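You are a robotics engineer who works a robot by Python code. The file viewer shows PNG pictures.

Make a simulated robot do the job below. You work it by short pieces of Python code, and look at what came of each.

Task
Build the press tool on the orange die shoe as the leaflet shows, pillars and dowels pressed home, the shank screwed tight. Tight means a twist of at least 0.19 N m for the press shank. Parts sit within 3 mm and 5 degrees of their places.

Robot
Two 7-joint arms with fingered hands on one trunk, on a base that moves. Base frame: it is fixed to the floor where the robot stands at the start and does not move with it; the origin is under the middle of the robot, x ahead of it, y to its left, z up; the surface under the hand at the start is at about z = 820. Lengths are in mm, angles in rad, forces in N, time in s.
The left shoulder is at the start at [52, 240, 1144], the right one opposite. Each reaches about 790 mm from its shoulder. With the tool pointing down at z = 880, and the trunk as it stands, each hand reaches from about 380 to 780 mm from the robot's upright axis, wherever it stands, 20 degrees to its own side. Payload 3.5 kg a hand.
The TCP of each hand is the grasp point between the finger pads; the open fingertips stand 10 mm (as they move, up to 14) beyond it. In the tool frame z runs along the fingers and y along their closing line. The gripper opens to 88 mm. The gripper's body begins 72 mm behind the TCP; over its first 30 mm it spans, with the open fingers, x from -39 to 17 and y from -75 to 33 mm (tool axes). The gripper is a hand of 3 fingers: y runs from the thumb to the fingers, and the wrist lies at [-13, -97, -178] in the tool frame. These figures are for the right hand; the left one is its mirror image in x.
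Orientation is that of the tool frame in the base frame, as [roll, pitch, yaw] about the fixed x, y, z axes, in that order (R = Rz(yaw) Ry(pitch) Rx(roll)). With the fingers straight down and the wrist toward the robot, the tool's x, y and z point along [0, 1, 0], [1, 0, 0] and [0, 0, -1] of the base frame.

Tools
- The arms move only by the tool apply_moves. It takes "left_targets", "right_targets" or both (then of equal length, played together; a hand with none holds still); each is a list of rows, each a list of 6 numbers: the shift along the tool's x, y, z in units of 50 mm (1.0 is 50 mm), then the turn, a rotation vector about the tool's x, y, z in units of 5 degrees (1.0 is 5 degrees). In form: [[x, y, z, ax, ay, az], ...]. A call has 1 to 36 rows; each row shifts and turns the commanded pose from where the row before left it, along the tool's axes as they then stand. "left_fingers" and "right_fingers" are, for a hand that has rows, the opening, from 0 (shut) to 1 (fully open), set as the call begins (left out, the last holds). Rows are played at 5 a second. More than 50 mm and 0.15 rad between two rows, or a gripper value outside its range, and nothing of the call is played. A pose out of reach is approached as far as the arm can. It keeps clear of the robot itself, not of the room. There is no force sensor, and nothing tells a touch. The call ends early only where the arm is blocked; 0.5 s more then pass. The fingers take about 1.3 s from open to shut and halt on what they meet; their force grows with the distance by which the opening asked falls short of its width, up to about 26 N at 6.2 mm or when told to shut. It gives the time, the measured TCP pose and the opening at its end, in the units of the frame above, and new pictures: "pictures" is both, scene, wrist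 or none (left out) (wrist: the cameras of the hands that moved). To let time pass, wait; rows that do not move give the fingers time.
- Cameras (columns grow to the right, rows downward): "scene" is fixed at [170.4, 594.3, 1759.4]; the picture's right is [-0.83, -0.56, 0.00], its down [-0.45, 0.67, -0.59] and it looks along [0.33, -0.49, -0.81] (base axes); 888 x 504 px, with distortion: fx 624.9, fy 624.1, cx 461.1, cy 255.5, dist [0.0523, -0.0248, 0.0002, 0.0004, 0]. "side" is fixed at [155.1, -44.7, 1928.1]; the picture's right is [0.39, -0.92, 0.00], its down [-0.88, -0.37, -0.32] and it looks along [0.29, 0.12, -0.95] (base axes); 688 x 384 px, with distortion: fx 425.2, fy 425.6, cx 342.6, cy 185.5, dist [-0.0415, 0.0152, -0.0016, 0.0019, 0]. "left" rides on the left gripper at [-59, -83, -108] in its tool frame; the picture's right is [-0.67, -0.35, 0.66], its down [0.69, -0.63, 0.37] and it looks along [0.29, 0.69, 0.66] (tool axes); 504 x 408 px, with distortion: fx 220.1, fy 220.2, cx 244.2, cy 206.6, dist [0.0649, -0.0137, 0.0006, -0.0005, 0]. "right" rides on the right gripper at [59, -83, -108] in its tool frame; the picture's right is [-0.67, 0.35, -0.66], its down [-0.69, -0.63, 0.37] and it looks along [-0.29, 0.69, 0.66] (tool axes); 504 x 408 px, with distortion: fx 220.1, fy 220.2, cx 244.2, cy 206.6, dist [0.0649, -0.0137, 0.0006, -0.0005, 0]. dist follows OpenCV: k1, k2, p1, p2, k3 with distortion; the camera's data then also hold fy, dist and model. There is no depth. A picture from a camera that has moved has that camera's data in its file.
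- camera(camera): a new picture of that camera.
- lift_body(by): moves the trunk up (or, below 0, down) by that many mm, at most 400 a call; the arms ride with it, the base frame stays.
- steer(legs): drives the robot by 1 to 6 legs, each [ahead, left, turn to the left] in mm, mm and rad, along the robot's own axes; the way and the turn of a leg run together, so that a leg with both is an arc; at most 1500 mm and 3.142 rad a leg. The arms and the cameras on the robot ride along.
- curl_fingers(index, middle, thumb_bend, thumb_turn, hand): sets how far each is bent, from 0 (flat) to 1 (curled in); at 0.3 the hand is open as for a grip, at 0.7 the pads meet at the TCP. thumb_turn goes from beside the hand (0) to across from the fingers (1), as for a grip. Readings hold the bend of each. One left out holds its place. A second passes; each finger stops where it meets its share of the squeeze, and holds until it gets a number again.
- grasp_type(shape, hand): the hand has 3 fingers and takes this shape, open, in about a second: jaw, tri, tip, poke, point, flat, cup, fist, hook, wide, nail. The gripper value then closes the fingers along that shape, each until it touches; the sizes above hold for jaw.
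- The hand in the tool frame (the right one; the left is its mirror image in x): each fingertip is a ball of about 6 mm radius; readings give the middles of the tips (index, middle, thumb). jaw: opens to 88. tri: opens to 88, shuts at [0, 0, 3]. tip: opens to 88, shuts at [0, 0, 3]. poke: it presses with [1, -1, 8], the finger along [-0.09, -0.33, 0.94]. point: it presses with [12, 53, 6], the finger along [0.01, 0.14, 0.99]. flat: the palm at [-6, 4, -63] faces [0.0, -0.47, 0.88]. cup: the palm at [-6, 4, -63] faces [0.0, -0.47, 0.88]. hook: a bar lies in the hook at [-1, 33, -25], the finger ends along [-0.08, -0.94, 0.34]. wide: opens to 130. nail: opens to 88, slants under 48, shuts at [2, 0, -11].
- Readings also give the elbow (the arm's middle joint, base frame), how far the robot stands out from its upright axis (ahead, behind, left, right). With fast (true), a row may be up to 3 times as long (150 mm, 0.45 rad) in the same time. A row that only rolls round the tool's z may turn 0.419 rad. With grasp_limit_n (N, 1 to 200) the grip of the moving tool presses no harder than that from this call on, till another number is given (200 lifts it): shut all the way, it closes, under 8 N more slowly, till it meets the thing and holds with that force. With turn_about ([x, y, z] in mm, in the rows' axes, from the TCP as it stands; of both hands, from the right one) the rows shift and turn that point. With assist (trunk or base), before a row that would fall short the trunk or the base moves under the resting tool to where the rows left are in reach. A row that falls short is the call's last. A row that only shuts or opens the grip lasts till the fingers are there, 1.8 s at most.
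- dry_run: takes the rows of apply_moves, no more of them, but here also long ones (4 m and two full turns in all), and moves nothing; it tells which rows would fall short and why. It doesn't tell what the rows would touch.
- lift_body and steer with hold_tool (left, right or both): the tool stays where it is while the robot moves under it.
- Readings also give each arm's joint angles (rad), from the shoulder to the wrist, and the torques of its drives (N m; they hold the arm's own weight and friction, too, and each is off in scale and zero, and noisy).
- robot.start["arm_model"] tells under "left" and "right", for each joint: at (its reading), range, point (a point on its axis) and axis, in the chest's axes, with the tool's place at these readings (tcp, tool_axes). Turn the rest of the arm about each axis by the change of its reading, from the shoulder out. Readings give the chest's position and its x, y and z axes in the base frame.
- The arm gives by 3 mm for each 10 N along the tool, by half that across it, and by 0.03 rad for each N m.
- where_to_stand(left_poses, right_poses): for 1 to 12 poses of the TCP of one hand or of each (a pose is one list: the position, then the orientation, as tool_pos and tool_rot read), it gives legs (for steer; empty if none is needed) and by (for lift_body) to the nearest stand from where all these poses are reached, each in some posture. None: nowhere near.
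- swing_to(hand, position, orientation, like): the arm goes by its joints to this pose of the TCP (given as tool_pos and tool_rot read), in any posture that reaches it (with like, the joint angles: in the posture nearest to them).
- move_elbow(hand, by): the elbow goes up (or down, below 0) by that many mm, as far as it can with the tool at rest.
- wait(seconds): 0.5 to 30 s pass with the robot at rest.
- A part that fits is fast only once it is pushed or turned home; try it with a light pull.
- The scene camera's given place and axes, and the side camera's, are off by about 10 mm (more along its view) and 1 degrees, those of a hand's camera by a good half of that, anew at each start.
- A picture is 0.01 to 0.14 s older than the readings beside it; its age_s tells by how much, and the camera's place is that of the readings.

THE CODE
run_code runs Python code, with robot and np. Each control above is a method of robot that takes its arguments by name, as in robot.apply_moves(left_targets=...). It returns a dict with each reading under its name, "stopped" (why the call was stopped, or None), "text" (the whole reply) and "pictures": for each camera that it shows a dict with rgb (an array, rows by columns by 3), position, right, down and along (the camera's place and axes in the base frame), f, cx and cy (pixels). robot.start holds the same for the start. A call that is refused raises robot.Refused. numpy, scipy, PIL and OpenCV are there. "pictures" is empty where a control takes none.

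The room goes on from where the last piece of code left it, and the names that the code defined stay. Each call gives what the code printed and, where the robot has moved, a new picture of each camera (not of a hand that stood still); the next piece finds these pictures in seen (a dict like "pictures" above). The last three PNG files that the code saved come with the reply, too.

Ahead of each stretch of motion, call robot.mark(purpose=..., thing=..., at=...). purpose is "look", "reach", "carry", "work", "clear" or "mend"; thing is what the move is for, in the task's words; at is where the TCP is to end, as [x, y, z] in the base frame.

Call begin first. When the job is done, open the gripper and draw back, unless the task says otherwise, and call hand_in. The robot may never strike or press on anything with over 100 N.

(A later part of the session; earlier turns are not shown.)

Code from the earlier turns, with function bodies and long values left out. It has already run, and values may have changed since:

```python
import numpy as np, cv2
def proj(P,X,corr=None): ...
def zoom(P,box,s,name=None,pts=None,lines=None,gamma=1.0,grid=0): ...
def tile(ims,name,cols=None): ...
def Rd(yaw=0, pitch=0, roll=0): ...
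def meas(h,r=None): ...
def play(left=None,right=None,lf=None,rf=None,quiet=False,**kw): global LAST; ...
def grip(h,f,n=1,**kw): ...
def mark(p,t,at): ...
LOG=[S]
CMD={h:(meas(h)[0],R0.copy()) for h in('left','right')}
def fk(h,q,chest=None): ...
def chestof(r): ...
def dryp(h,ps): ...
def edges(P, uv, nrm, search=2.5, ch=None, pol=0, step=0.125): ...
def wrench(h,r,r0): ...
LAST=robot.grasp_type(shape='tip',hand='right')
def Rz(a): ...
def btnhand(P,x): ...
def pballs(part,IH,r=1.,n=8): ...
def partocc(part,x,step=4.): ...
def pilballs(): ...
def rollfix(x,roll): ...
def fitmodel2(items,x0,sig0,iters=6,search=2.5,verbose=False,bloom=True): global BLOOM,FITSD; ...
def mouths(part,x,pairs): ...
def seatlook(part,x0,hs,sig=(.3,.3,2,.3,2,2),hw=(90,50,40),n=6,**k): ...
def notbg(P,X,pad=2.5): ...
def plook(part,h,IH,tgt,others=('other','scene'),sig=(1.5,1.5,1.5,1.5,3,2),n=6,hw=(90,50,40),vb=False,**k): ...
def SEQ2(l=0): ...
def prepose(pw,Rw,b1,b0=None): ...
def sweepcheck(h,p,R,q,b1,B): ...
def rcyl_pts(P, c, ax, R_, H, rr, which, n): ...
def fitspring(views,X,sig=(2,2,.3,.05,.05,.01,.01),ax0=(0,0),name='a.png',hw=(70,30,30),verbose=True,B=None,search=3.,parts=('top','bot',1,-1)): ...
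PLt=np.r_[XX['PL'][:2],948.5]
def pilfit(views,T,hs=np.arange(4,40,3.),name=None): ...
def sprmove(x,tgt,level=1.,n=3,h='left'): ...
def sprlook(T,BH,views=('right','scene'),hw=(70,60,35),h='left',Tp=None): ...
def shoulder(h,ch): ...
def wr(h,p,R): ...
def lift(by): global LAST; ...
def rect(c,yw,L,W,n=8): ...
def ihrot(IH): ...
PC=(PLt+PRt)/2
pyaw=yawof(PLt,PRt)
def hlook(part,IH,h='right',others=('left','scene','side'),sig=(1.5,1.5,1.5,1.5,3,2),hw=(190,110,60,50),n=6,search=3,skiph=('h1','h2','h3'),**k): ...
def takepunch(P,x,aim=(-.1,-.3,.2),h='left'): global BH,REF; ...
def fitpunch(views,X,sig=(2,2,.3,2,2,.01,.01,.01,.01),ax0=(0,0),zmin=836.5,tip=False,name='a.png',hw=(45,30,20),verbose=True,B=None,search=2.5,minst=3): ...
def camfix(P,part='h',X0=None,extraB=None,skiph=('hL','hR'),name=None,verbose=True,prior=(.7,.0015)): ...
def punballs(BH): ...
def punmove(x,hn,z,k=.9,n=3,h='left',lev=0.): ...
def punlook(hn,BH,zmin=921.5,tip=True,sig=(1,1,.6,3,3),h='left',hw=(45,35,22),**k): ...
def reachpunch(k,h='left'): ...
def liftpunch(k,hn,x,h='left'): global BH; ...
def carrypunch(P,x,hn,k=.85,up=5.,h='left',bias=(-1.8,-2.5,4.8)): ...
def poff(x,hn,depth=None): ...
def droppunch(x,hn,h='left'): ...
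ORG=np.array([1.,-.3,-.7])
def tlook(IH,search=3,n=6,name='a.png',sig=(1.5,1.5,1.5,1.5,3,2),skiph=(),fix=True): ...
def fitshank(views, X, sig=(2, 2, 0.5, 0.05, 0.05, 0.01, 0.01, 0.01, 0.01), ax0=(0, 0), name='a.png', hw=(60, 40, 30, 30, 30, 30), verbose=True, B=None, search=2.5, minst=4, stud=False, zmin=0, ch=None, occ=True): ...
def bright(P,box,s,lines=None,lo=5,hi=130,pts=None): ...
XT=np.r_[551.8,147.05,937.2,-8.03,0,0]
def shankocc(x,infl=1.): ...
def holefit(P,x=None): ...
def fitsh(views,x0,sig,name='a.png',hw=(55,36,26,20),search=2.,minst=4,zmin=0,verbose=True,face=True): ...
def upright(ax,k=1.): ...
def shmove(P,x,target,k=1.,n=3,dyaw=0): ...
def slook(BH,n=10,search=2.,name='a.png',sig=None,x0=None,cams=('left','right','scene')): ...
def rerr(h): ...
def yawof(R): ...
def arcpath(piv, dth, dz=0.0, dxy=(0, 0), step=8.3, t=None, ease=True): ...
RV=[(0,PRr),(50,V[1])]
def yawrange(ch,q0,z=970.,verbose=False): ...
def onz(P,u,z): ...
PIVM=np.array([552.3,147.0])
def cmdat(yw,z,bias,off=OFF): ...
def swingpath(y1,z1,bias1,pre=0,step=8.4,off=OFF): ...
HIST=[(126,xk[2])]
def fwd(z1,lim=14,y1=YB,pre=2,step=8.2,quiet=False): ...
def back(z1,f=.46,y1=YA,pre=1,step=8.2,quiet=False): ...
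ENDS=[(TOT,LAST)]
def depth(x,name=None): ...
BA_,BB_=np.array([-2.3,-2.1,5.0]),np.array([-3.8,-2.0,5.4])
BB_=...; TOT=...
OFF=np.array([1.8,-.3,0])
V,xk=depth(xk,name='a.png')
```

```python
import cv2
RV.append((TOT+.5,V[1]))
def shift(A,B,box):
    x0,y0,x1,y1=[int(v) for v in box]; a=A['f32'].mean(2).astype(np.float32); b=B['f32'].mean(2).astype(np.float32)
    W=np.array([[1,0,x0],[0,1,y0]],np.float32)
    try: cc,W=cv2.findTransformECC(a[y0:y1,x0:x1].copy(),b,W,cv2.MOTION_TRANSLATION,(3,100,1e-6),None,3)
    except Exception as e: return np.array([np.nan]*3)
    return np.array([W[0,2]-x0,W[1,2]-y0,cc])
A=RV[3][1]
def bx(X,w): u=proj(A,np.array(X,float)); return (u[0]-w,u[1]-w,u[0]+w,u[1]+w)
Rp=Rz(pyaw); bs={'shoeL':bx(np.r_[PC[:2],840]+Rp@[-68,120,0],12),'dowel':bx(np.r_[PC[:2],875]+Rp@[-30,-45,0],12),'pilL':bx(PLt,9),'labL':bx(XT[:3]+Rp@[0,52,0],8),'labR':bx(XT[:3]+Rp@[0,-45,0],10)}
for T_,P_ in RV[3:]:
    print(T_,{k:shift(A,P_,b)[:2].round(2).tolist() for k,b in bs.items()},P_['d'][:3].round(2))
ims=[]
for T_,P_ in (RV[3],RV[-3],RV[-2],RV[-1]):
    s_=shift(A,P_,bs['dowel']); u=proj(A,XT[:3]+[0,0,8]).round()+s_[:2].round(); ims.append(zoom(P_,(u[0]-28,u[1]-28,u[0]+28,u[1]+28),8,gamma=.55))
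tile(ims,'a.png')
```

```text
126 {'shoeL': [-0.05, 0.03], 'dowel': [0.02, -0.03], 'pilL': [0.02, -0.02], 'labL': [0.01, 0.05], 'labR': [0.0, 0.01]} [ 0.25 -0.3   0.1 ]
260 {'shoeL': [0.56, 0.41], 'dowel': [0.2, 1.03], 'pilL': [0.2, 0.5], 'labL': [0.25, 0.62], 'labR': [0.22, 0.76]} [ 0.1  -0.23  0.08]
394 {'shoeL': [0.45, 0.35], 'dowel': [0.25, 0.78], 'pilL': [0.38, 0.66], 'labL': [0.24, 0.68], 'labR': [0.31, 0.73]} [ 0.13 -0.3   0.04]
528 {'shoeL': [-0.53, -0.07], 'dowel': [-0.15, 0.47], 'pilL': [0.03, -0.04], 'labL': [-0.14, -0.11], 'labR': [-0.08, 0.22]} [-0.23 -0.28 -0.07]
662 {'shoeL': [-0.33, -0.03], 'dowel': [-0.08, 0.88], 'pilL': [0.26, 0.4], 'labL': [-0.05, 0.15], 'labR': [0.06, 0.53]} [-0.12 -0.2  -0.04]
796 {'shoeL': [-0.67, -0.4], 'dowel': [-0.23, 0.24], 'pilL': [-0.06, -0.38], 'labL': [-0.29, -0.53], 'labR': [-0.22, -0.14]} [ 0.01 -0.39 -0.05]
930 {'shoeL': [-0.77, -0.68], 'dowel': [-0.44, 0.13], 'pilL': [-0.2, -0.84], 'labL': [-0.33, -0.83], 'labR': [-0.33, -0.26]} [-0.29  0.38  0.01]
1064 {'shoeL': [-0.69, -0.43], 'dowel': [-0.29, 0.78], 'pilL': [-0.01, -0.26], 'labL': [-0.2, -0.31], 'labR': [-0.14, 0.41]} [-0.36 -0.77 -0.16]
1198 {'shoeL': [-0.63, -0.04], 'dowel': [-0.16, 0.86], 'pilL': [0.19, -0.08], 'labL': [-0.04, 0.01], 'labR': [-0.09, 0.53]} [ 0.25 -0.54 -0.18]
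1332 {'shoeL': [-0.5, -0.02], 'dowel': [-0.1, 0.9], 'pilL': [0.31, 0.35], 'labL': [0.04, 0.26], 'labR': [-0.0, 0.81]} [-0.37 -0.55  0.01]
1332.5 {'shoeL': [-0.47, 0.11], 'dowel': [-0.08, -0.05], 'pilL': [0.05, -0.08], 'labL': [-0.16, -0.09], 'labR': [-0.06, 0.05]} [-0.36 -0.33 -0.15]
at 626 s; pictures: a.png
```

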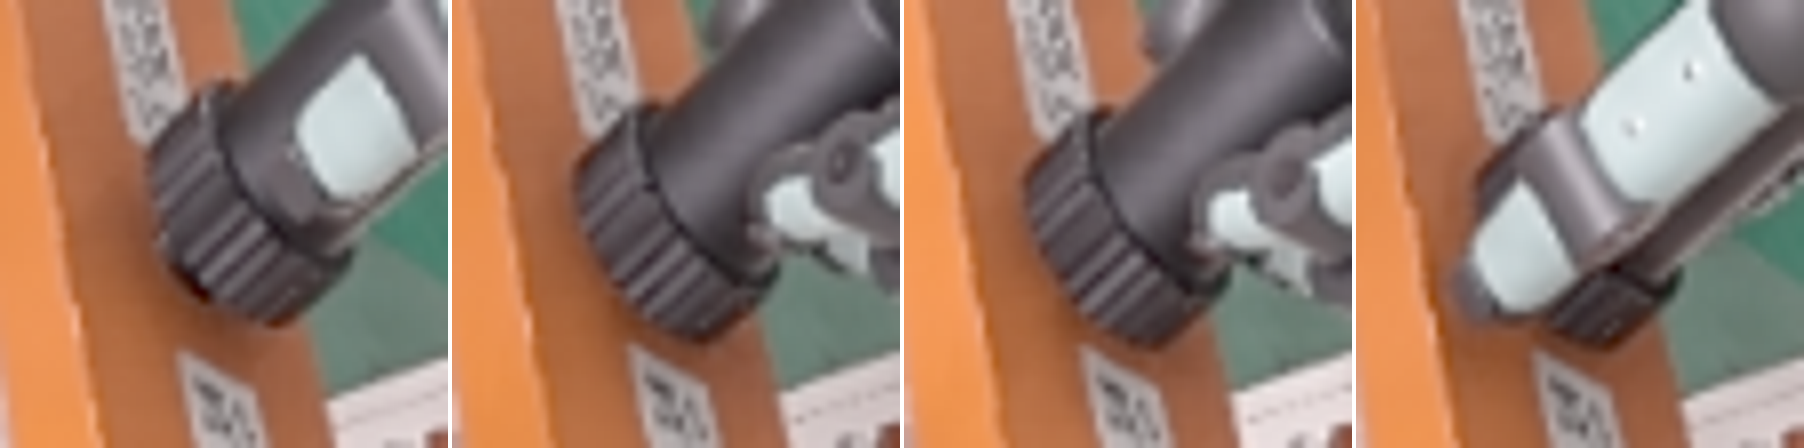

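```python
c0,R0=CMD['left']; c1=c0+R0@np.array([-1.0,-1.0,0])
mark('work','press shank',meas('left')[0])
BIAS=np.array([-7.0,-2.0,3.4]); CMD_=CMD['left']
CMD['left']=(c1,R0); pl=swingpath(-60,949.2,BIAS,pre=0,step=8.2,off=OFF); CMD['left']=CMD_
pl=[(c1,R0)]*5+pl
print(dryp('left',pl))
r=play(left=pl,lf=0,grasp_limit_n=200); TOT+=96
V,xk2=depth(np.r_[xk[:2],985.0,xk[3:]],name='a.png'); RV.append((TOT,V[1])); LV=[(TOT,V[0])]; T1=LAST
```

```text
every row is in reach
left t 630.5 pos [549.5 144.5 949.3] meas-cmd [-9.3 -2.7  3.5] rot err deg [-0.28 -0.35 -0.22] w 23.5 tips [[-4.4, 18.6, 3.3], [10.8, 19.3, 2.6], [-1.2, -18.0, 1.7]]
   q [1.632, 0.435, -1.941, 1.229, 1.285, -0.663, 1.424] tau [15.35, 4.28, 4.67, -1.31, 0.15, 0.24, -0.02] elb [323.4, 401.7, 1279.5] chest [-53.4, 190.1, 1261.9]
TOT 1428 top [551.81 146.86 985.07   0.58  -0.31] gap 0.82 in hand [  3.    1.2 -36.3] q [1.63, 0.44, -1.94, 1.23, 1.28, -0.66, 1.42] tau [15.35, 4.28, 4.67, -1.31, 0.15, 0.24, -0.02] tips [[-4.4, 18.6, 3.3], [10.8, 19.3, 2.6], [-1.2, -18.0, 1.7]]
at 630 s; pictures: scene, left, side, a.png
```

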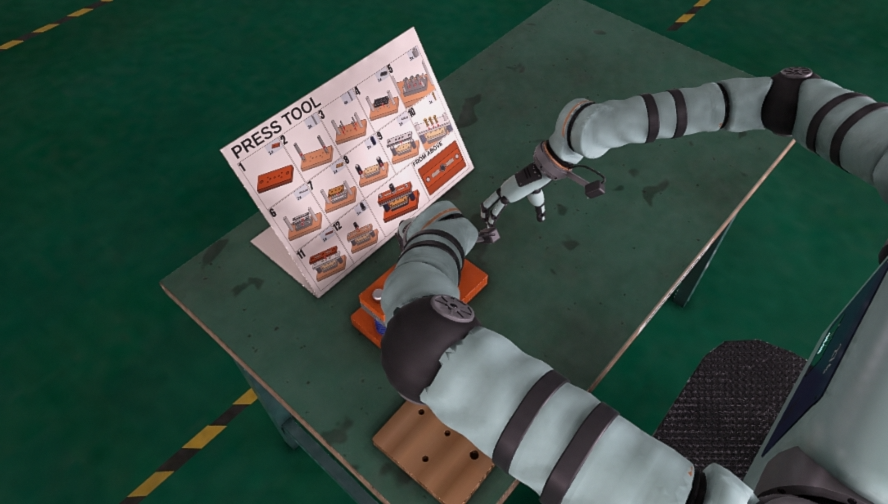

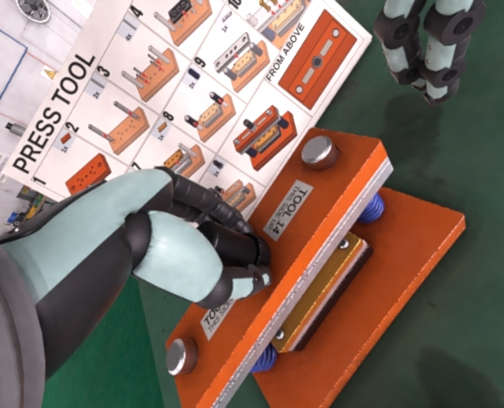

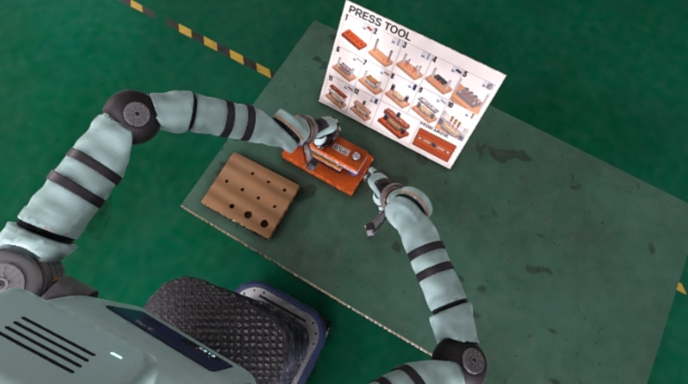

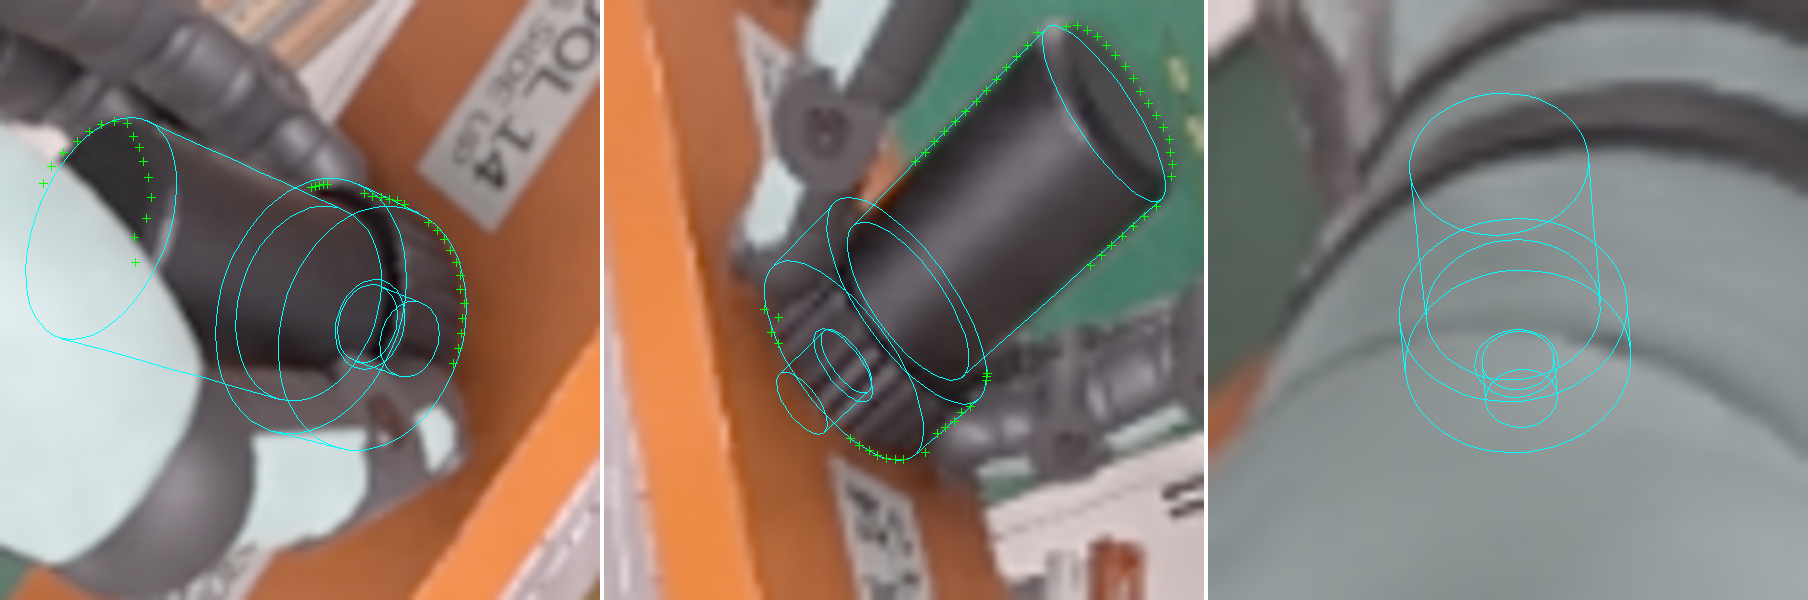

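```python
print(yawof(CMD['left'][1]),yawof(meas('left')[1]),yawof(R0),[round(yawof(R_),1) for _,R_ in pl]); print(LAST['text'][:900]); print(LAST['stopped'])
```

```text
-23.999999999999975 -24.223575048830146 36.00000000000001 [np.float64(36.0), np.float64(36.0), np.float64(36.0), np.float64(36.0), np.float64(36.0), np.float64(33.5), np.float64(28.5), np.float64(23.5), np.float64(18.5), np.float64(13.5), np.float64(8.5), np.float64(3.5), np.float64(-1.5), np.float64(-6.5), np.float64(-11.5), np.float64(-16.5), np.float64(-21.5), np.float64(-24.0)]
t: 630.5
left_tool_pos: [549.5, 144.5, 949.3]
left_tool_rot: [3.134, 0.002, 1.148]
left_gripper_width: 23.5
left_shape: jaw
left_bend: [0.59, 0.59, 0.58, 1.0]
left_fingertips: [[-4.4, 18.6, 3.3], [10.8, 19.3, 2.6], [-1.2, -18.0, 1.7]]
left_joint angles: [1.632, 0.435, -1.941, 1.229, 1.285, -0.663, 1.424]
left_joint torques: [15.35, 4.28, 4.67, -1.31, 0.15, 0.24, -0.02]
left_elbow: [323.4, 401.7, 1279.5]
right_tool_pos: [466.5, -13.1, 943.1]
right_tool_rot: [3.133, -0.011, 2.332]
right_gripper_width: 76.3
right_shape: jaw
right_bend: [0.36, 0.36, 0.35, 0.98]
right_fingertips: [[5.1, 43.3, 2.5], [-9.5, 44.2, 2.9], [-0.2, -43.6, 3.2]]
right_joint angles: [0.913, 0.89, -1.005, 1.587, 1.517, -0.955, 0.187]
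right_joint torques: [12.95, 4.78, 6.3, 2.73, -0.04, 0.25, 0.07]
right_elbow: [170.4, -256.2, 1161.8]
left joints allow a turn about the tool's z of: [0.175, -1.222]
trunk travel left (down
None
at 630 s; pictures: none, as the robot has not moved
```

```python
R0=np.array([[0,1,0],[1,0,0],[0,0,-1.]]); print(yawof(Rd(10))); TOT=1332+60
BIAS=np.array([-8.6,-2.2,3.6]); OFF=np.array([2.2,.4,0])
pl=swingpath(-84,949.0,BIAS,pre=0,step=8.2,off=OFF); print([round(float(yawof(R_))) for _,R_ in pl],pl[-1][0].round(1),CMD['left'][0].round(1),dryp('left',pl))
r=play(left=pl); TOT+=60
V,xk2=depth(np.r_[xk[:2],985.0,xk[3:]],name='a.png'); RV.append((TOT,V[1])); LV.append((TOT,V[0])); T2=LAST
```

```text
9.999999999999998
[-28, -35, -43, -50, -58, -65, -73, -80, -84] [558.7 149.4 945.4] [558.8 147.2 945.8] every row is in reach
left t 632.7 pos [549.7 146.9 947.6] meas-cmd [-9.  -2.5  2.2] rot err deg [-0.5   0.01 -0.33] w 22.8 tips [[-5.2, 17.2, 3.4], [8.9, 17.5, 3.7], [-1.2, -18.0, 1.7]]
   q [1.319, 0.344, -1.276, 0.677, 2.293, -1.098, -0.749] tau [17.39, 4.16, 4.34, -0.31, 0.14, 0.71, -0.1] elb [318.6, 399.5, 1195.8] chest [-55.4, 189.5, 1261.4]
TOT 1452 top [551.23 147.74 985.18  -0.42  -0.48] gap 0.93 in hand [  3.1  -0.3 -37.1] q [1.32, 0.34, -1.28, 0.68, 2.29, -1.1, -0.75] tau [17.39, 4.16, 4.34, -0.31, 0.14, 0.71, -0.1] tips [[-5.2, 17.2, 3.4], [8.9, 17.5, 3.7], [-1.2, -18.0, 1.7]]
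at 633 s; pictures: scene, left, side, a.png
```

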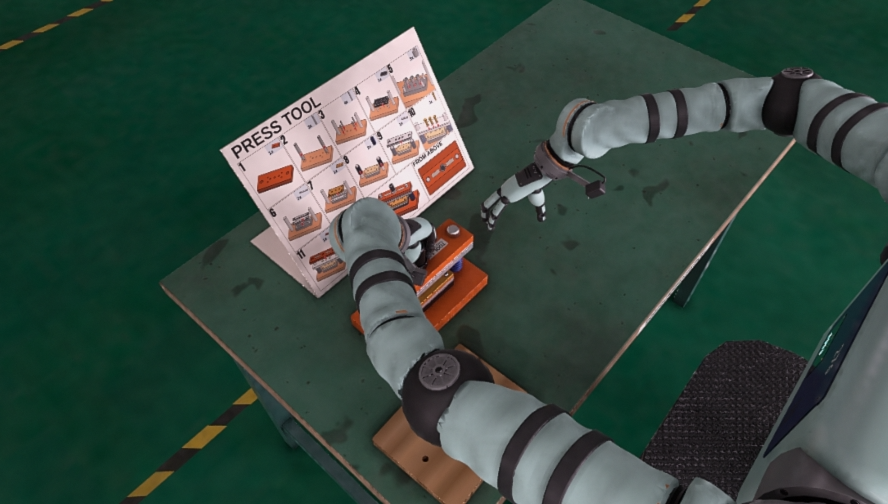

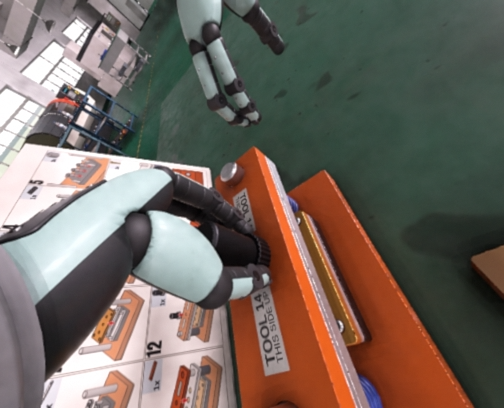

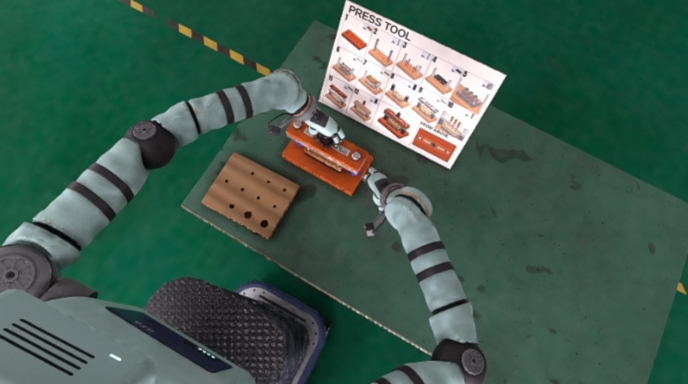

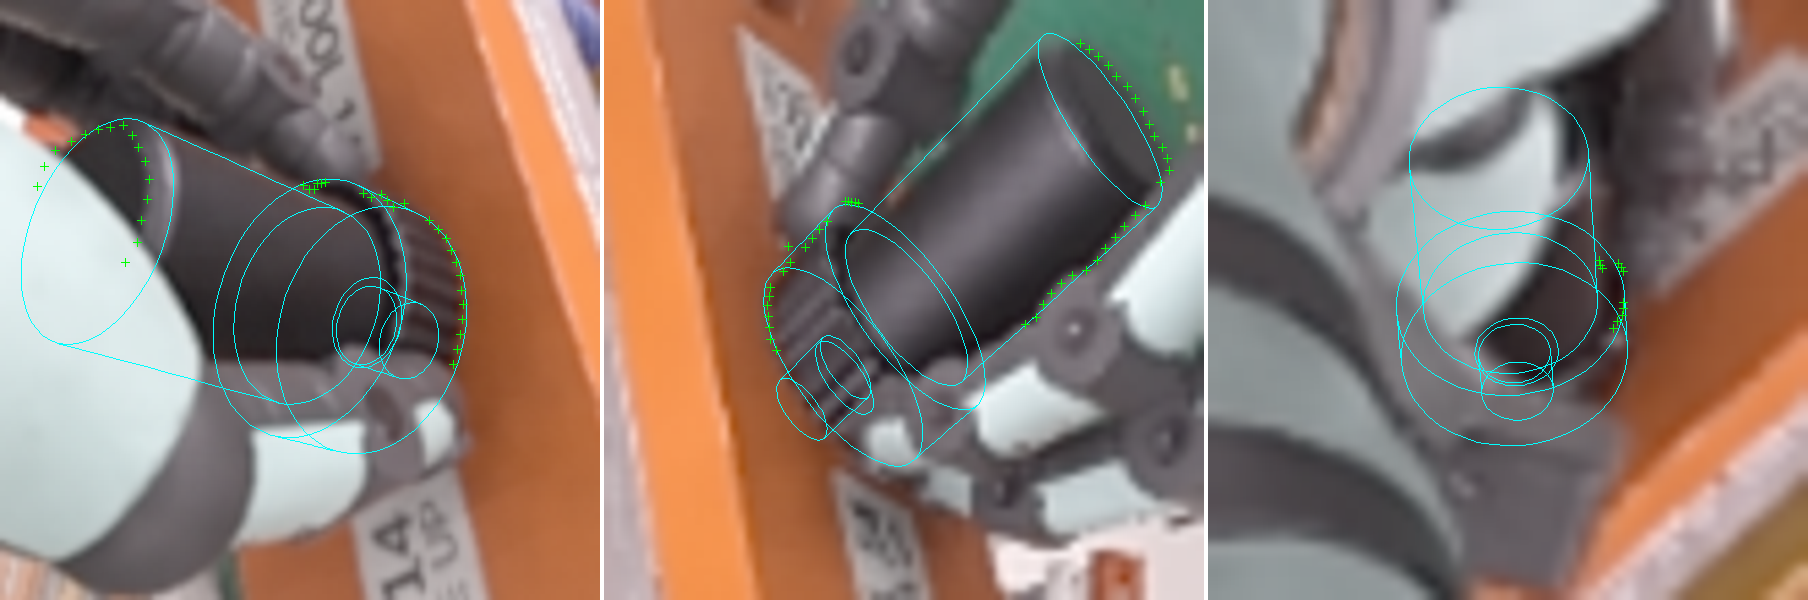

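```python
BIAS=np.array([-8.8,-2.3,2.9]); OFF=np.array([2.0,-.2,0])
r=back(949.3,f=.54,y1=36,pre=2); FREE2=LAST
V,xk2=depth(np.r_[xk[:2],985.0,xk[3:]],name='a.png')
```

```text
left t 638.3 pos [552.8 146.3 950.3] meas-cmd [-9.6 -1.5  3.9] rot err deg [-0.15  0.01 -0.47] w 47.6 tips [[-4.7, 30.1, 2.3], [9.5, 30.2, 3.3], [0.5, -30.8, 3.1]]
   q [1.665, 0.08, -2.023, 0.792, 1.827, -1.384, 2.32] tau [15.42, 3.95, 3.22, -3.0, -0.18, -0.13, 0.01] elb [302.3, 299.2, 1258.0] chest [-55.2, 189.0, 1264.3]
TOT 1452 top [551.48 147.49 986.34  -0.19   0.37] gap 2.09 in hand [  1.6  -2.  -36.6] q [1.66, 0.08, -2.02, 0.79, 1.83, -1.38, 2.32] tau [15.42, 3.95, 3.22, -3.0, -0.18, -0.13, 0.01] tips [[-4.7, 30.1, 2.3], [9.5, 30.2, 3.3], [0.5, -30.8, 3.1]]
at 638 s; pictures: scene, left, side, a.png
```

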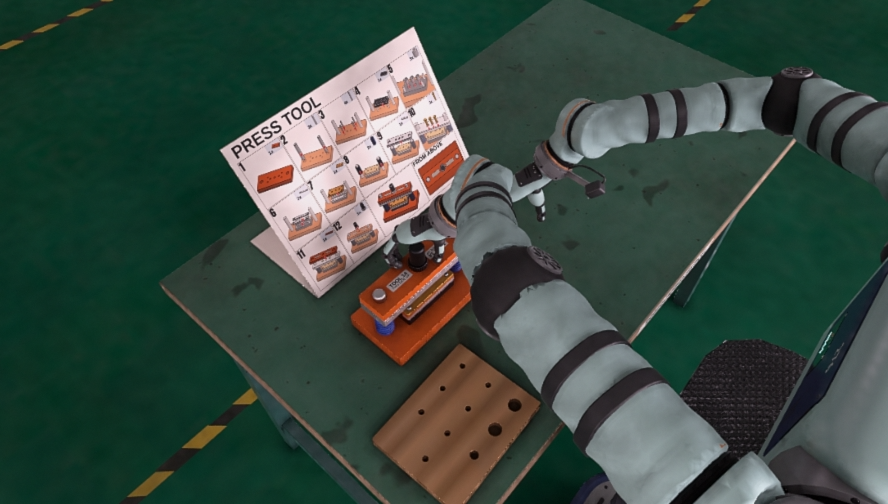

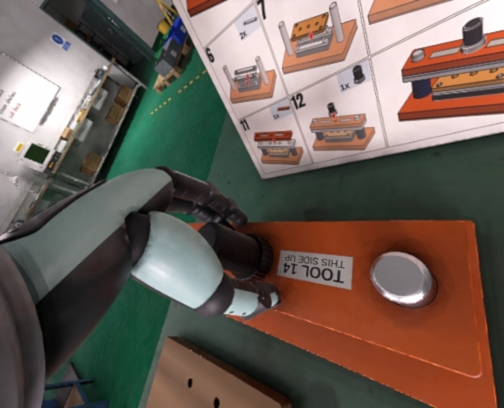

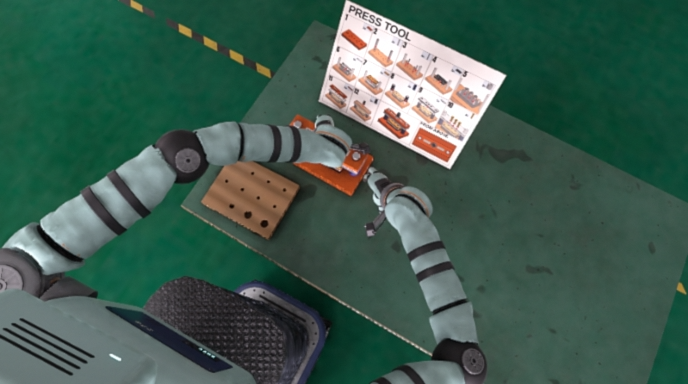

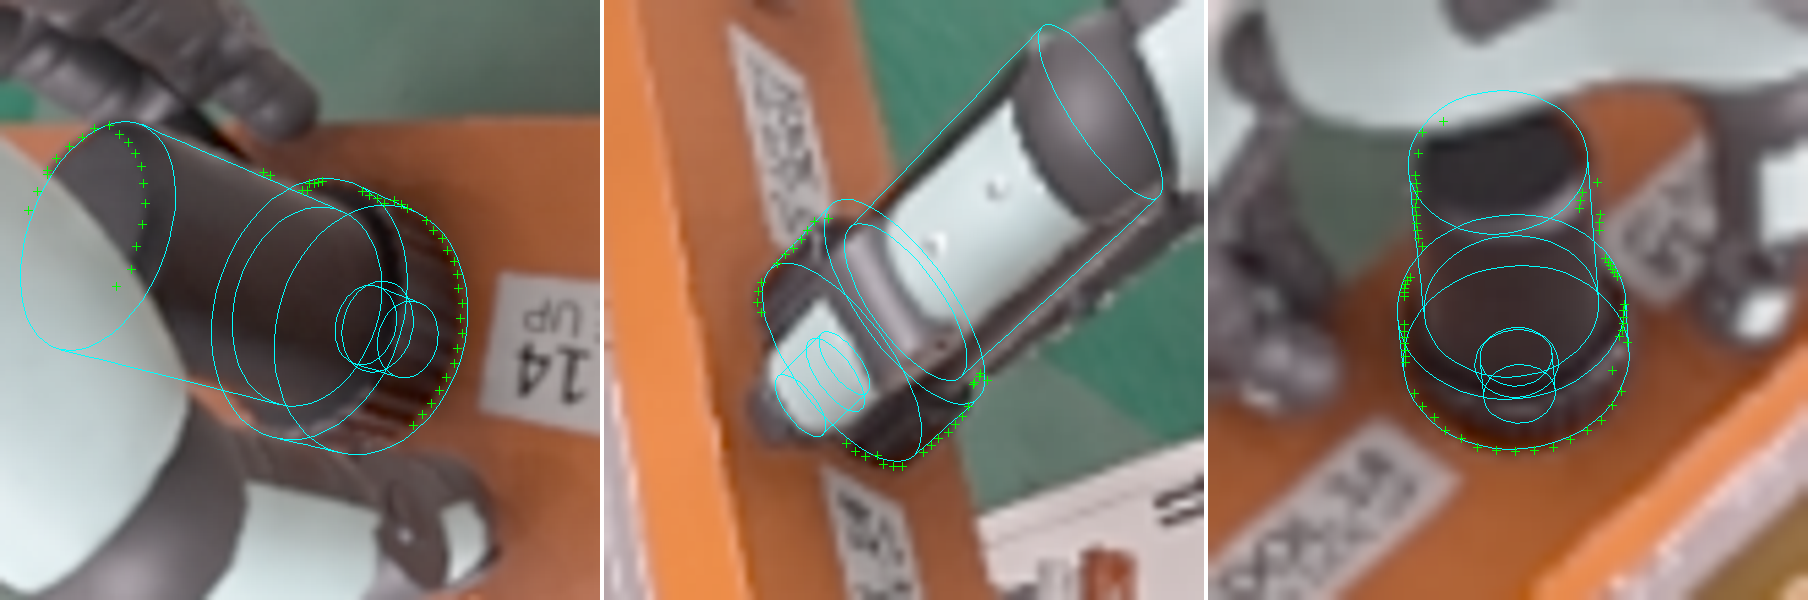

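```python
RV.append((TOT+.5,V[1]))
A=RV[3][1]
def reg(P_):
    S=np.array([shift(A,P_,bs[k]) for k in('labR','labL','pilL')]); g=S[:,2]>.93
    w=np.array([.55,.35,.1])*g; return (S[:,:2]*w[:,None])[g].sum(0)/w.sum(),g
def rz(P_,z0):
    s_,g=reg(P_); ax=np.array([0,0,1.]); out=[]
    for part in('rim','top'):
        z=z0
        for it in range(4):
            f_=lambda z:(rcyl_pts(A,np.r_[551.7,147.1,z-35],ax,15.7,12.05,1.,'bot',30) if part=='rim' else rcyl_pts(A,np.r_[551.7,147.1,z],ax,12,35,2.6,'top',24))
            uv,N,X3=f_(z); J=((f_(z+.1)[0]-uv)*N).sum(1)/.1; off,st=edges(P_,uv+s_,N,1.6,ORG if part=='rim' else np.array([-.6,1,-.4]),1); m=st>5
            if m.sum()<5: z=np.nan; break
            e=off[m]/J[m]; w=J[m]**2; o=np.argsort(e); z+=e[o][np.searchsorted(np.cumsum(w[o]),w.sum()/2)]
        out+=[round(float(z),2),int(m.sum())]
    return out,g.astype(int).tolist()
for T_,P_ in RV[3:]: print(T_,rz(P_,max(990.57-(T_-126)*1.5/360,985)))
```

```text
126 ([990.46, 30, nan, 0], [1, 1, 1])
260 ([989.64, 30, 991.29, 14], [1, 1, 1])
394 ([989.05, 30, 990.48, 14], [1, 1, 1])
528 ([988.71, 30, 990.14, 16], [1, 1, 1])
662 ([987.95, 30, 989.52, 15], [1, 1, 1])
796 ([987.27, 30, 989.06, 14], [1, 1, 1])
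930 ([986.58, 30, 988.52, 14], [1, 1, 1])
1064 ([986.0, 30, 987.77, 15], [1, 1, 1])
1198 ([985.41, 30, 987.07, 15], [1, 1, 1])
1332 ([984.81, 30, 986.44, 17], [1, 1, 1])
1332.5 ([984.84, 24, nan, 0], [1, 1, 1])
1428 ([984.79, 30, 986.13, 24], [1, 0, 0])
1452 ([984.31, 30, 985.55, 20], [0, 0, 1])
1452.5 ([984.32, 30, nan, 2], [1, 1, 1])
at 638 s; pictures: none, as the robot has not moved
```

```python
cc,RC=CMD['left']; c1=cc+RC@np.array([-.3,-1.2,.5])
mark('work','press shank',meas('left')[0])
BIAS=np.array([-9.2,-2.4,3.4]); OFF=np.array([2.2,0.,0]); CMD_=CMD['left']
CMD['left']=(c1,RC); pl=swingpath(-24,949.2,BIAS,pre=0,step=8.2,off=OFF); CMD['left']=CMD_
pl=[(c1,RC)]*5+pl
r=play(left=pl,lf=0,grasp_limit_n=200); TOT+=60; T3=LAST
print('W vs last half stroke',wrench('left',T3,T1),np.round(np.array(T3['left_joint torques'])-T1['left_joint torques'],2))
V,xk2=depth(np.r_[xk[:2],984.3,xk[3:]],name='a.png'); RV.append((TOT,V[1])); LV.append((TOT,V[0])); print(rz(V[1],984.3))
```

```text
left t 641.6 pos [551.  142.3 950. ] meas-cmd [-9.6 -5.1  4.2] rot err deg [-0.2  -0.45 -0.28] w 21.2 tips [[-5.1, 14.4, 2.9], [9.7, 16.5, 3.4], [-7.0, -16.5, 2.0]]
   q [1.66, 0.419, -1.993, 1.218, 1.307, -0.623, 1.429] tau [15.05, 8.1, 2.38, -3.18, -0.59, -1.06, -0.43] elb [324.9, 391.6, 1286.8] chest [-54.2, 187.7, 1261.3]
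W vs last half stroke [-3.34 -5.64  0.18 -0.08  0.14  0.18] [-0.3   3.82 -2.29 -1.87 -0.74 -1.3  -0.41]
TOT 1512 top [551.52 147.06 984.64   0.62  -0.15] gap 0.39 in hand [  4.4  -1.2 -35.3] q [1.66, 0.42, -1.99, 1.22, 1.31, -0.62, 1.43] tau [15.05, 8.1, 2.38, -3.18, -0.59, -1.06, -0.43] tips [[-5.1, 14.4, 2.9], [9.7, 16.5, 3.4], [-7.0, -16.5, 2.0]]
([984.46, 30, 985.73, 24], [1, 0, 1])
at 642 s; pictures: scene, left, side, a.png
```

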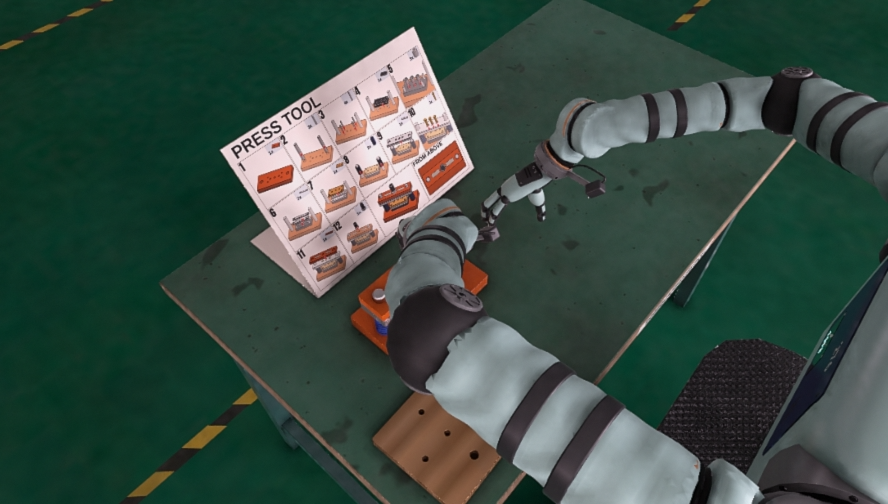

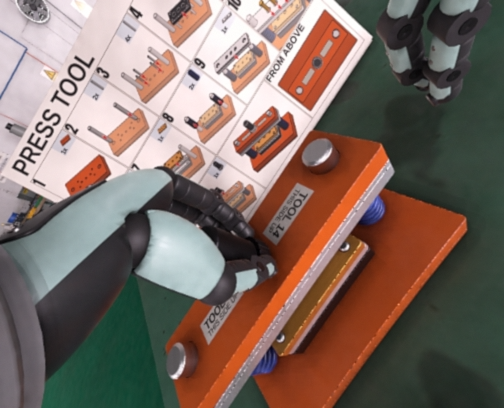

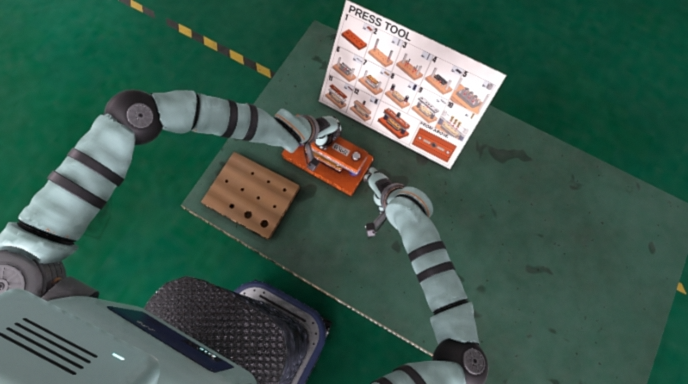

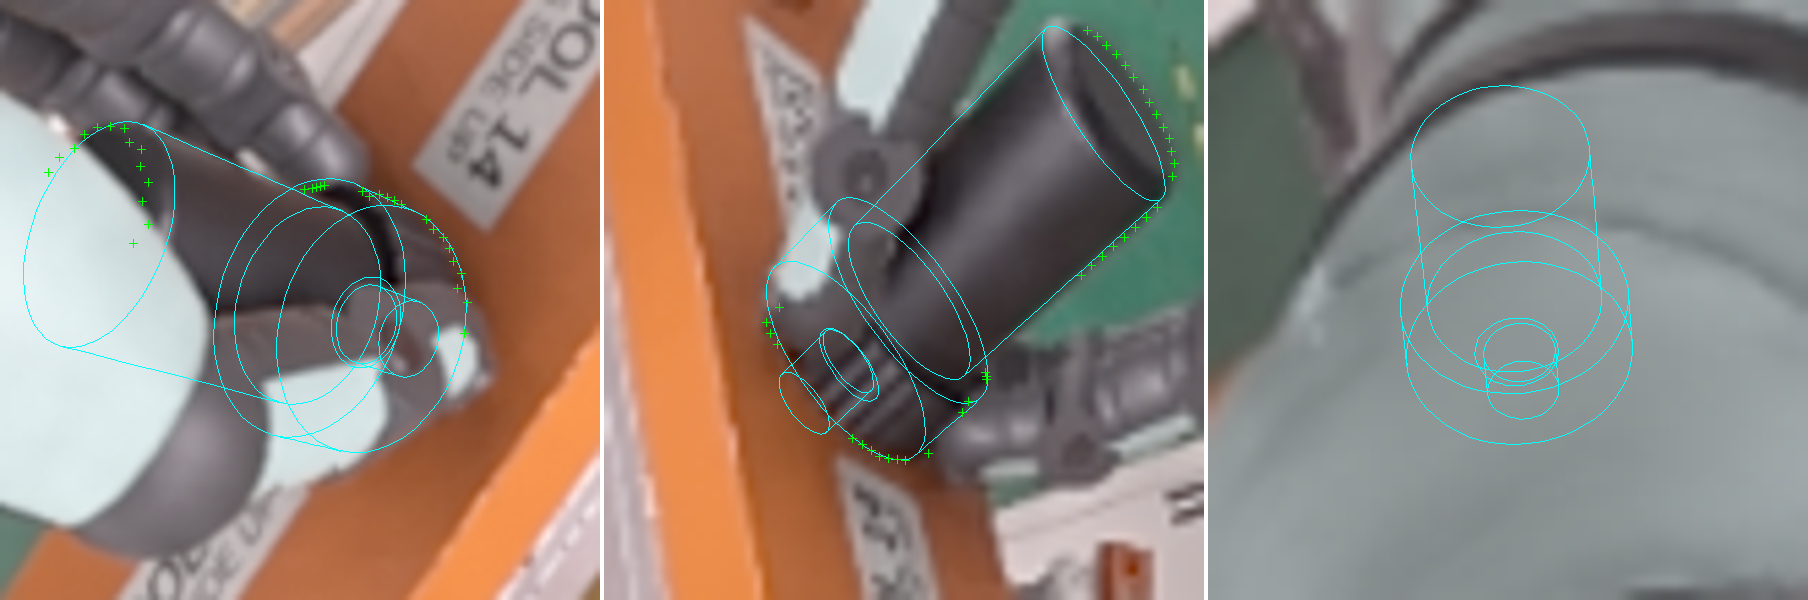

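```python
def twist(r,r0,sm=.15):
    h='left'; p,R,pts,axs=fk(h,r[h+'_joint angles'],chestof(r)); pc=p+R@[2.5,0,3]; J=np.c_[np.cross(axs,(pc-pts)/1000.),axs]
    dt=np.array(r[h+'_joint torques'])-np.array(r0[h+'_joint torques']); w=1/np.array([.6,.6,.45,.35,.1,.1,.05])
    A_=np.r_[-J*w[:,None],np.c_[np.zeros((2,3)),np.eye(3)[:2]/sm]]; s=np.linalg.lstsq(A_,np.r_[dt*w,0,0],rcond=None)[0]; C=np.linalg.inv(A_.T@A_)
    return s.round(2),np.sqrt(np.diag(C)).round(2),(dt+J@s).round(2)
print(*twist(T3,T1),sep='\n'); print(*twist(T3,T1,.05),sep='\n')
rs=[robot.camera(camera='side') for _ in range(6)]
print([r_.get('left_joint torques') for r_ in rs], [r_.get('left_fingertips') for r_ in rs][:2])
```

```text
[-3.65 -5.78  0.23 -0.02  0.07  0.24]
[1.37 1.08 1.5  0.13 0.14 0.1 ]
[-0.02  0.04  0.03  0.27 -0.08 -0.02  0.02]
[-3.82 -5.88  0.21 -0.    0.01  0.27]
[1.26 0.87 1.49 0.05 0.05 0.07]
[-0.01 -0.02  0.05  0.3  -0.09 -0.03  0.02]
[None, None, None, None, None, None] [None, None]
at 642 s; pictures: none, as the robot has not moved
```

```python
cc,RC=CMD['left']; t_=meas('left')[0]
pl=arcpath(np.r_[PIVM,0],-16,dz=0,dxy=(RC@np.array([1.2,0,0]))[:2],t=t_,step=8.2)
print([round(float(yawof(R_))) for _,R_ in pl])
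r=play(left=pl); TOT+=16; T4=LAST
print(*twist(T4,T1,.08),sep='\n')
V,xk2=depth(np.r_[xk[:2],984.3,xk[3:]],name='a.png'); RV.append((TOT,V[1])); LV.append((TOT,V[0])); print(rz(V[1],984.3))
ims=[]
for T_,P_ in RV[-3:]:
    s_,_=reg(P_); u=proj(A,XT[:3]+[0,0,6]).round()+s_; M=np.float32([[1/14,0,u[0]-20],[0,1/14,u[1]-20]])
    im=cv2.warpAffine(P_['f32'].astype(np.float32),M,(560,560),flags=cv2.INTER_CUBIC|cv2.WARP_INVERSE_MAP); ims.append((np.clip(im/150,0,1)**.7*255).astype(np.uint8))
from PIL import Image as _I
_I.fromarray(np.concatenate(ims,1)).save('b.png')
```

```text
[-28, -36, -40]
left t 642.7 pos [547.1 140.4 948.9] meas-cmd [-12.7  -8.6   3.1] rot err deg [-0.71 -0.12 -0.72] w 19.3 tips [[-7.5, 8.7, 1.2], [8.8, 18.5, 3.6], [-9.6, -7.1, -0.9]]
   q [1.614, 0.456, -1.963, 1.168, 1.569, -0.429, 0.791] tau [16.15, 14.72, -0.09, -7.44, -1.24, -2.32, -0.38] elb [324.8, 405.9, 1281.9] chest [-56.5, 186.0, 1264.5]
[ -8.24 -14.72  -2.58  -0.02   0.02  -0.2 ]
[1.28 0.98 1.51 0.08 0.08 0.08]
[ 0.4  -0.31 -0.14  0.26 -0.13 -0.03  0.03]
TOT 1528 top [551.69 146.96 984.74  -0.27  -0.57] gap 0.49 in hand [  8.6  -0.3 -35.7] q [1.61, 0.46, -1.96, 1.17, 1.57, -0.43, 0.79] tau [16.15, 14.72, -0.09, -7.44, -1.24, -2.32, -0.38] tips [[-7.5, 8.7, 1.2], [8.8, 18.5, 3.6], [-9.6, -7.1, -0.9]]
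([984.56, 30, 985.54, 24], [0, 1, 1])
at 643 s; pictures: scene, left, side, a.png, b.png
```

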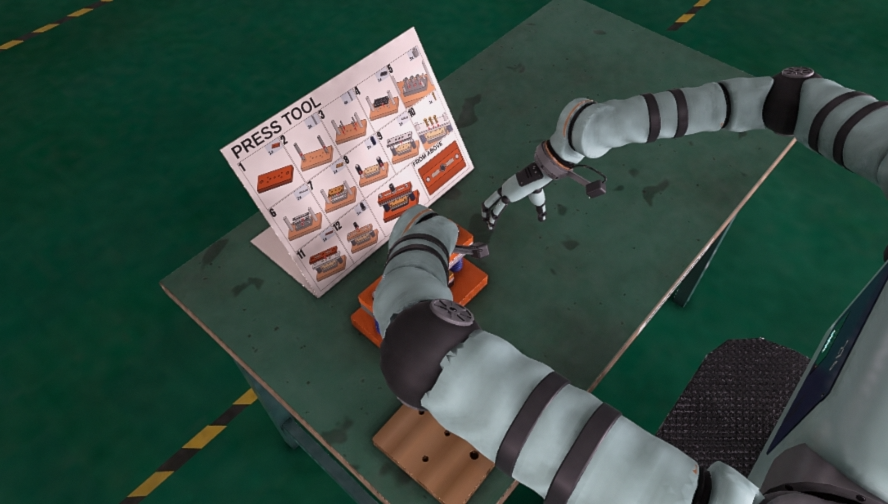

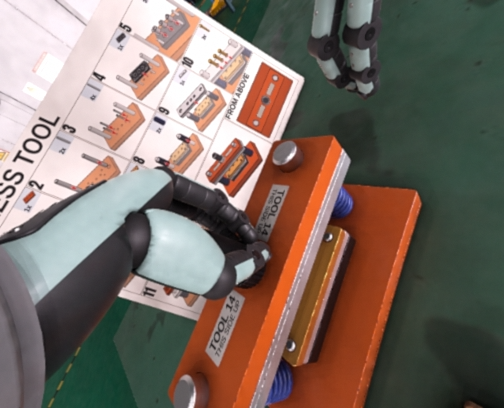

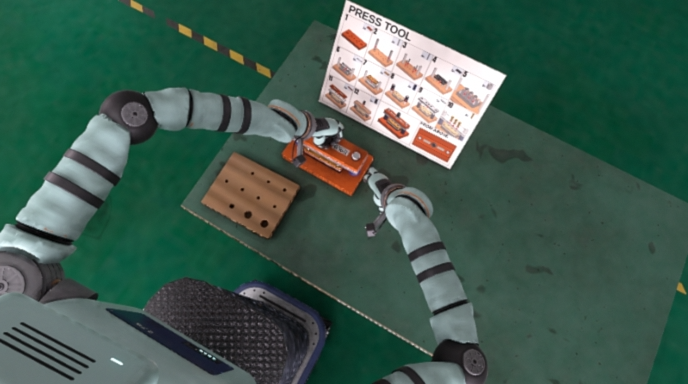

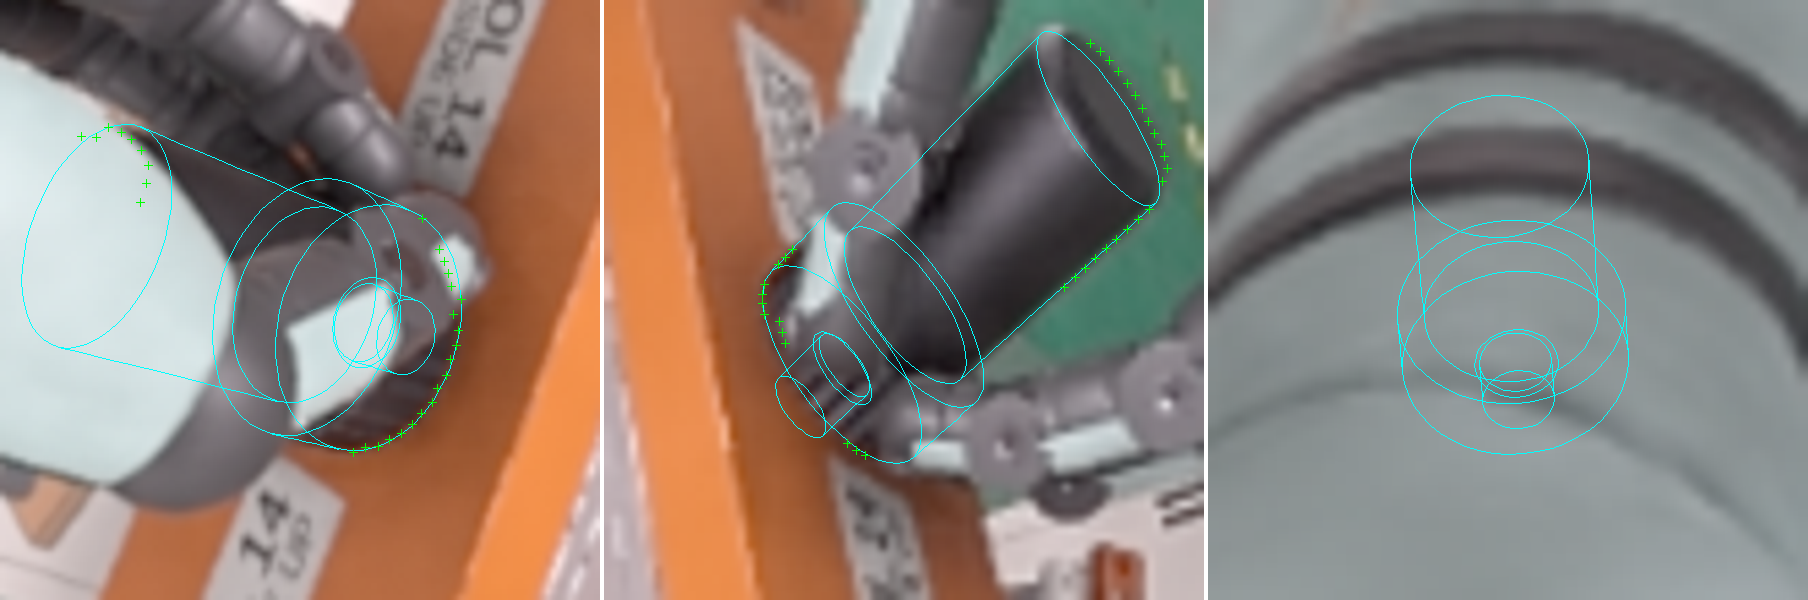

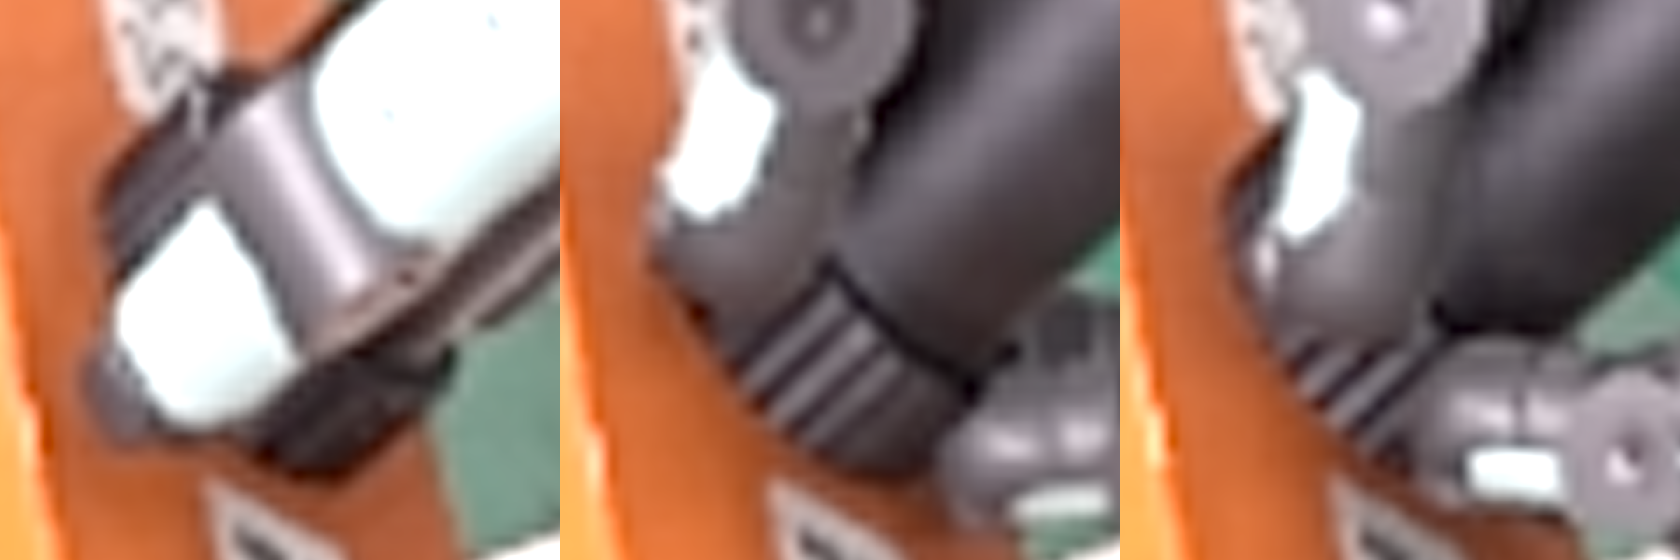

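```python
mark('clear','press shank',meas('left')[0])
r=grip('left',.54,2); T5=LAST
print(*twist(T4,T5,.08),sep='\n')
V,xk2=depth(np.r_[xk[:2],984.3,xk[3:]],name='a.png'); RV.append((TOT+.5,V[1])); print(rz(V[1],984.3))
def knurl(items,name='b.png',w=20,s=11):
    ims=[]
    for T_,P_ in items:
        s_,_=reg(P_); u=proj(A,XT[:3]+[0,0,6]).round()+s_; M=np.float32([[1/s,0,u[0]-w],[0,1/s,u[1]-w]])
        im=cv2.warpAffine(P_['f32'].astype(np.float32),M,(2*w*s,2*w*s),flags=cv2.INTER_CUBIC|cv2.WARP_INVERSE_MAP); ims.append((np.clip(im/150,0,1)**.7*255).astype(np.uint8))
    _I.fromarray(np.concatenate(ims,1)).save(name)
knurl(RV[-3:],s=14)
```

```text
left t 644.8 pos [550.3 146.2 948.9] meas-cmd [-9.5 -2.8  3.1] rot err deg [-0.29 -0.17 -0.44] w 47.6 tips [[-4.8, 28.1, 3.1], [8.7, 29.9, 3.1], [0.1, -31.3, 2.2]]
   q [1.616, 0.461, -1.967, 1.171, 1.566, -0.436, 0.799] tau [16.11, 3.87, 4.38, -2.03, -0.03, 0.34, 0.06] elb [328.2, 410.1, 1283.6] chest [-56.0, 189.1, 1264.7]
[ -5.3  -16.3   -4.16   0.     0.01  -0.09]
[1.28 0.98 1.51 0.08 0.08 0.08]
[-0.23  0.22  0.24  0.16 -0.07 -0.    0.01]
TOT 1528 top [552.26 147.31 984.36   0.39  -0.12] gap 0.11 in hand [  2.4   2.2 -35.7] q [1.62, 0.46, -1.97, 1.17, 1.57, -0.44, 0.8] tau [16.11, 3.87, 4.38, -2.03, -0.03, 0.34, 0.06] tips [[-4.8, 28.1, 3.1], [8.7, 29.9, 3.1], [0.1, -31.3, 2.2]]
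([984.45, 30, 985.64, 24], [1, 0, 0])
at 645 s; pictures: scene, left, side, a.png, b.png
```

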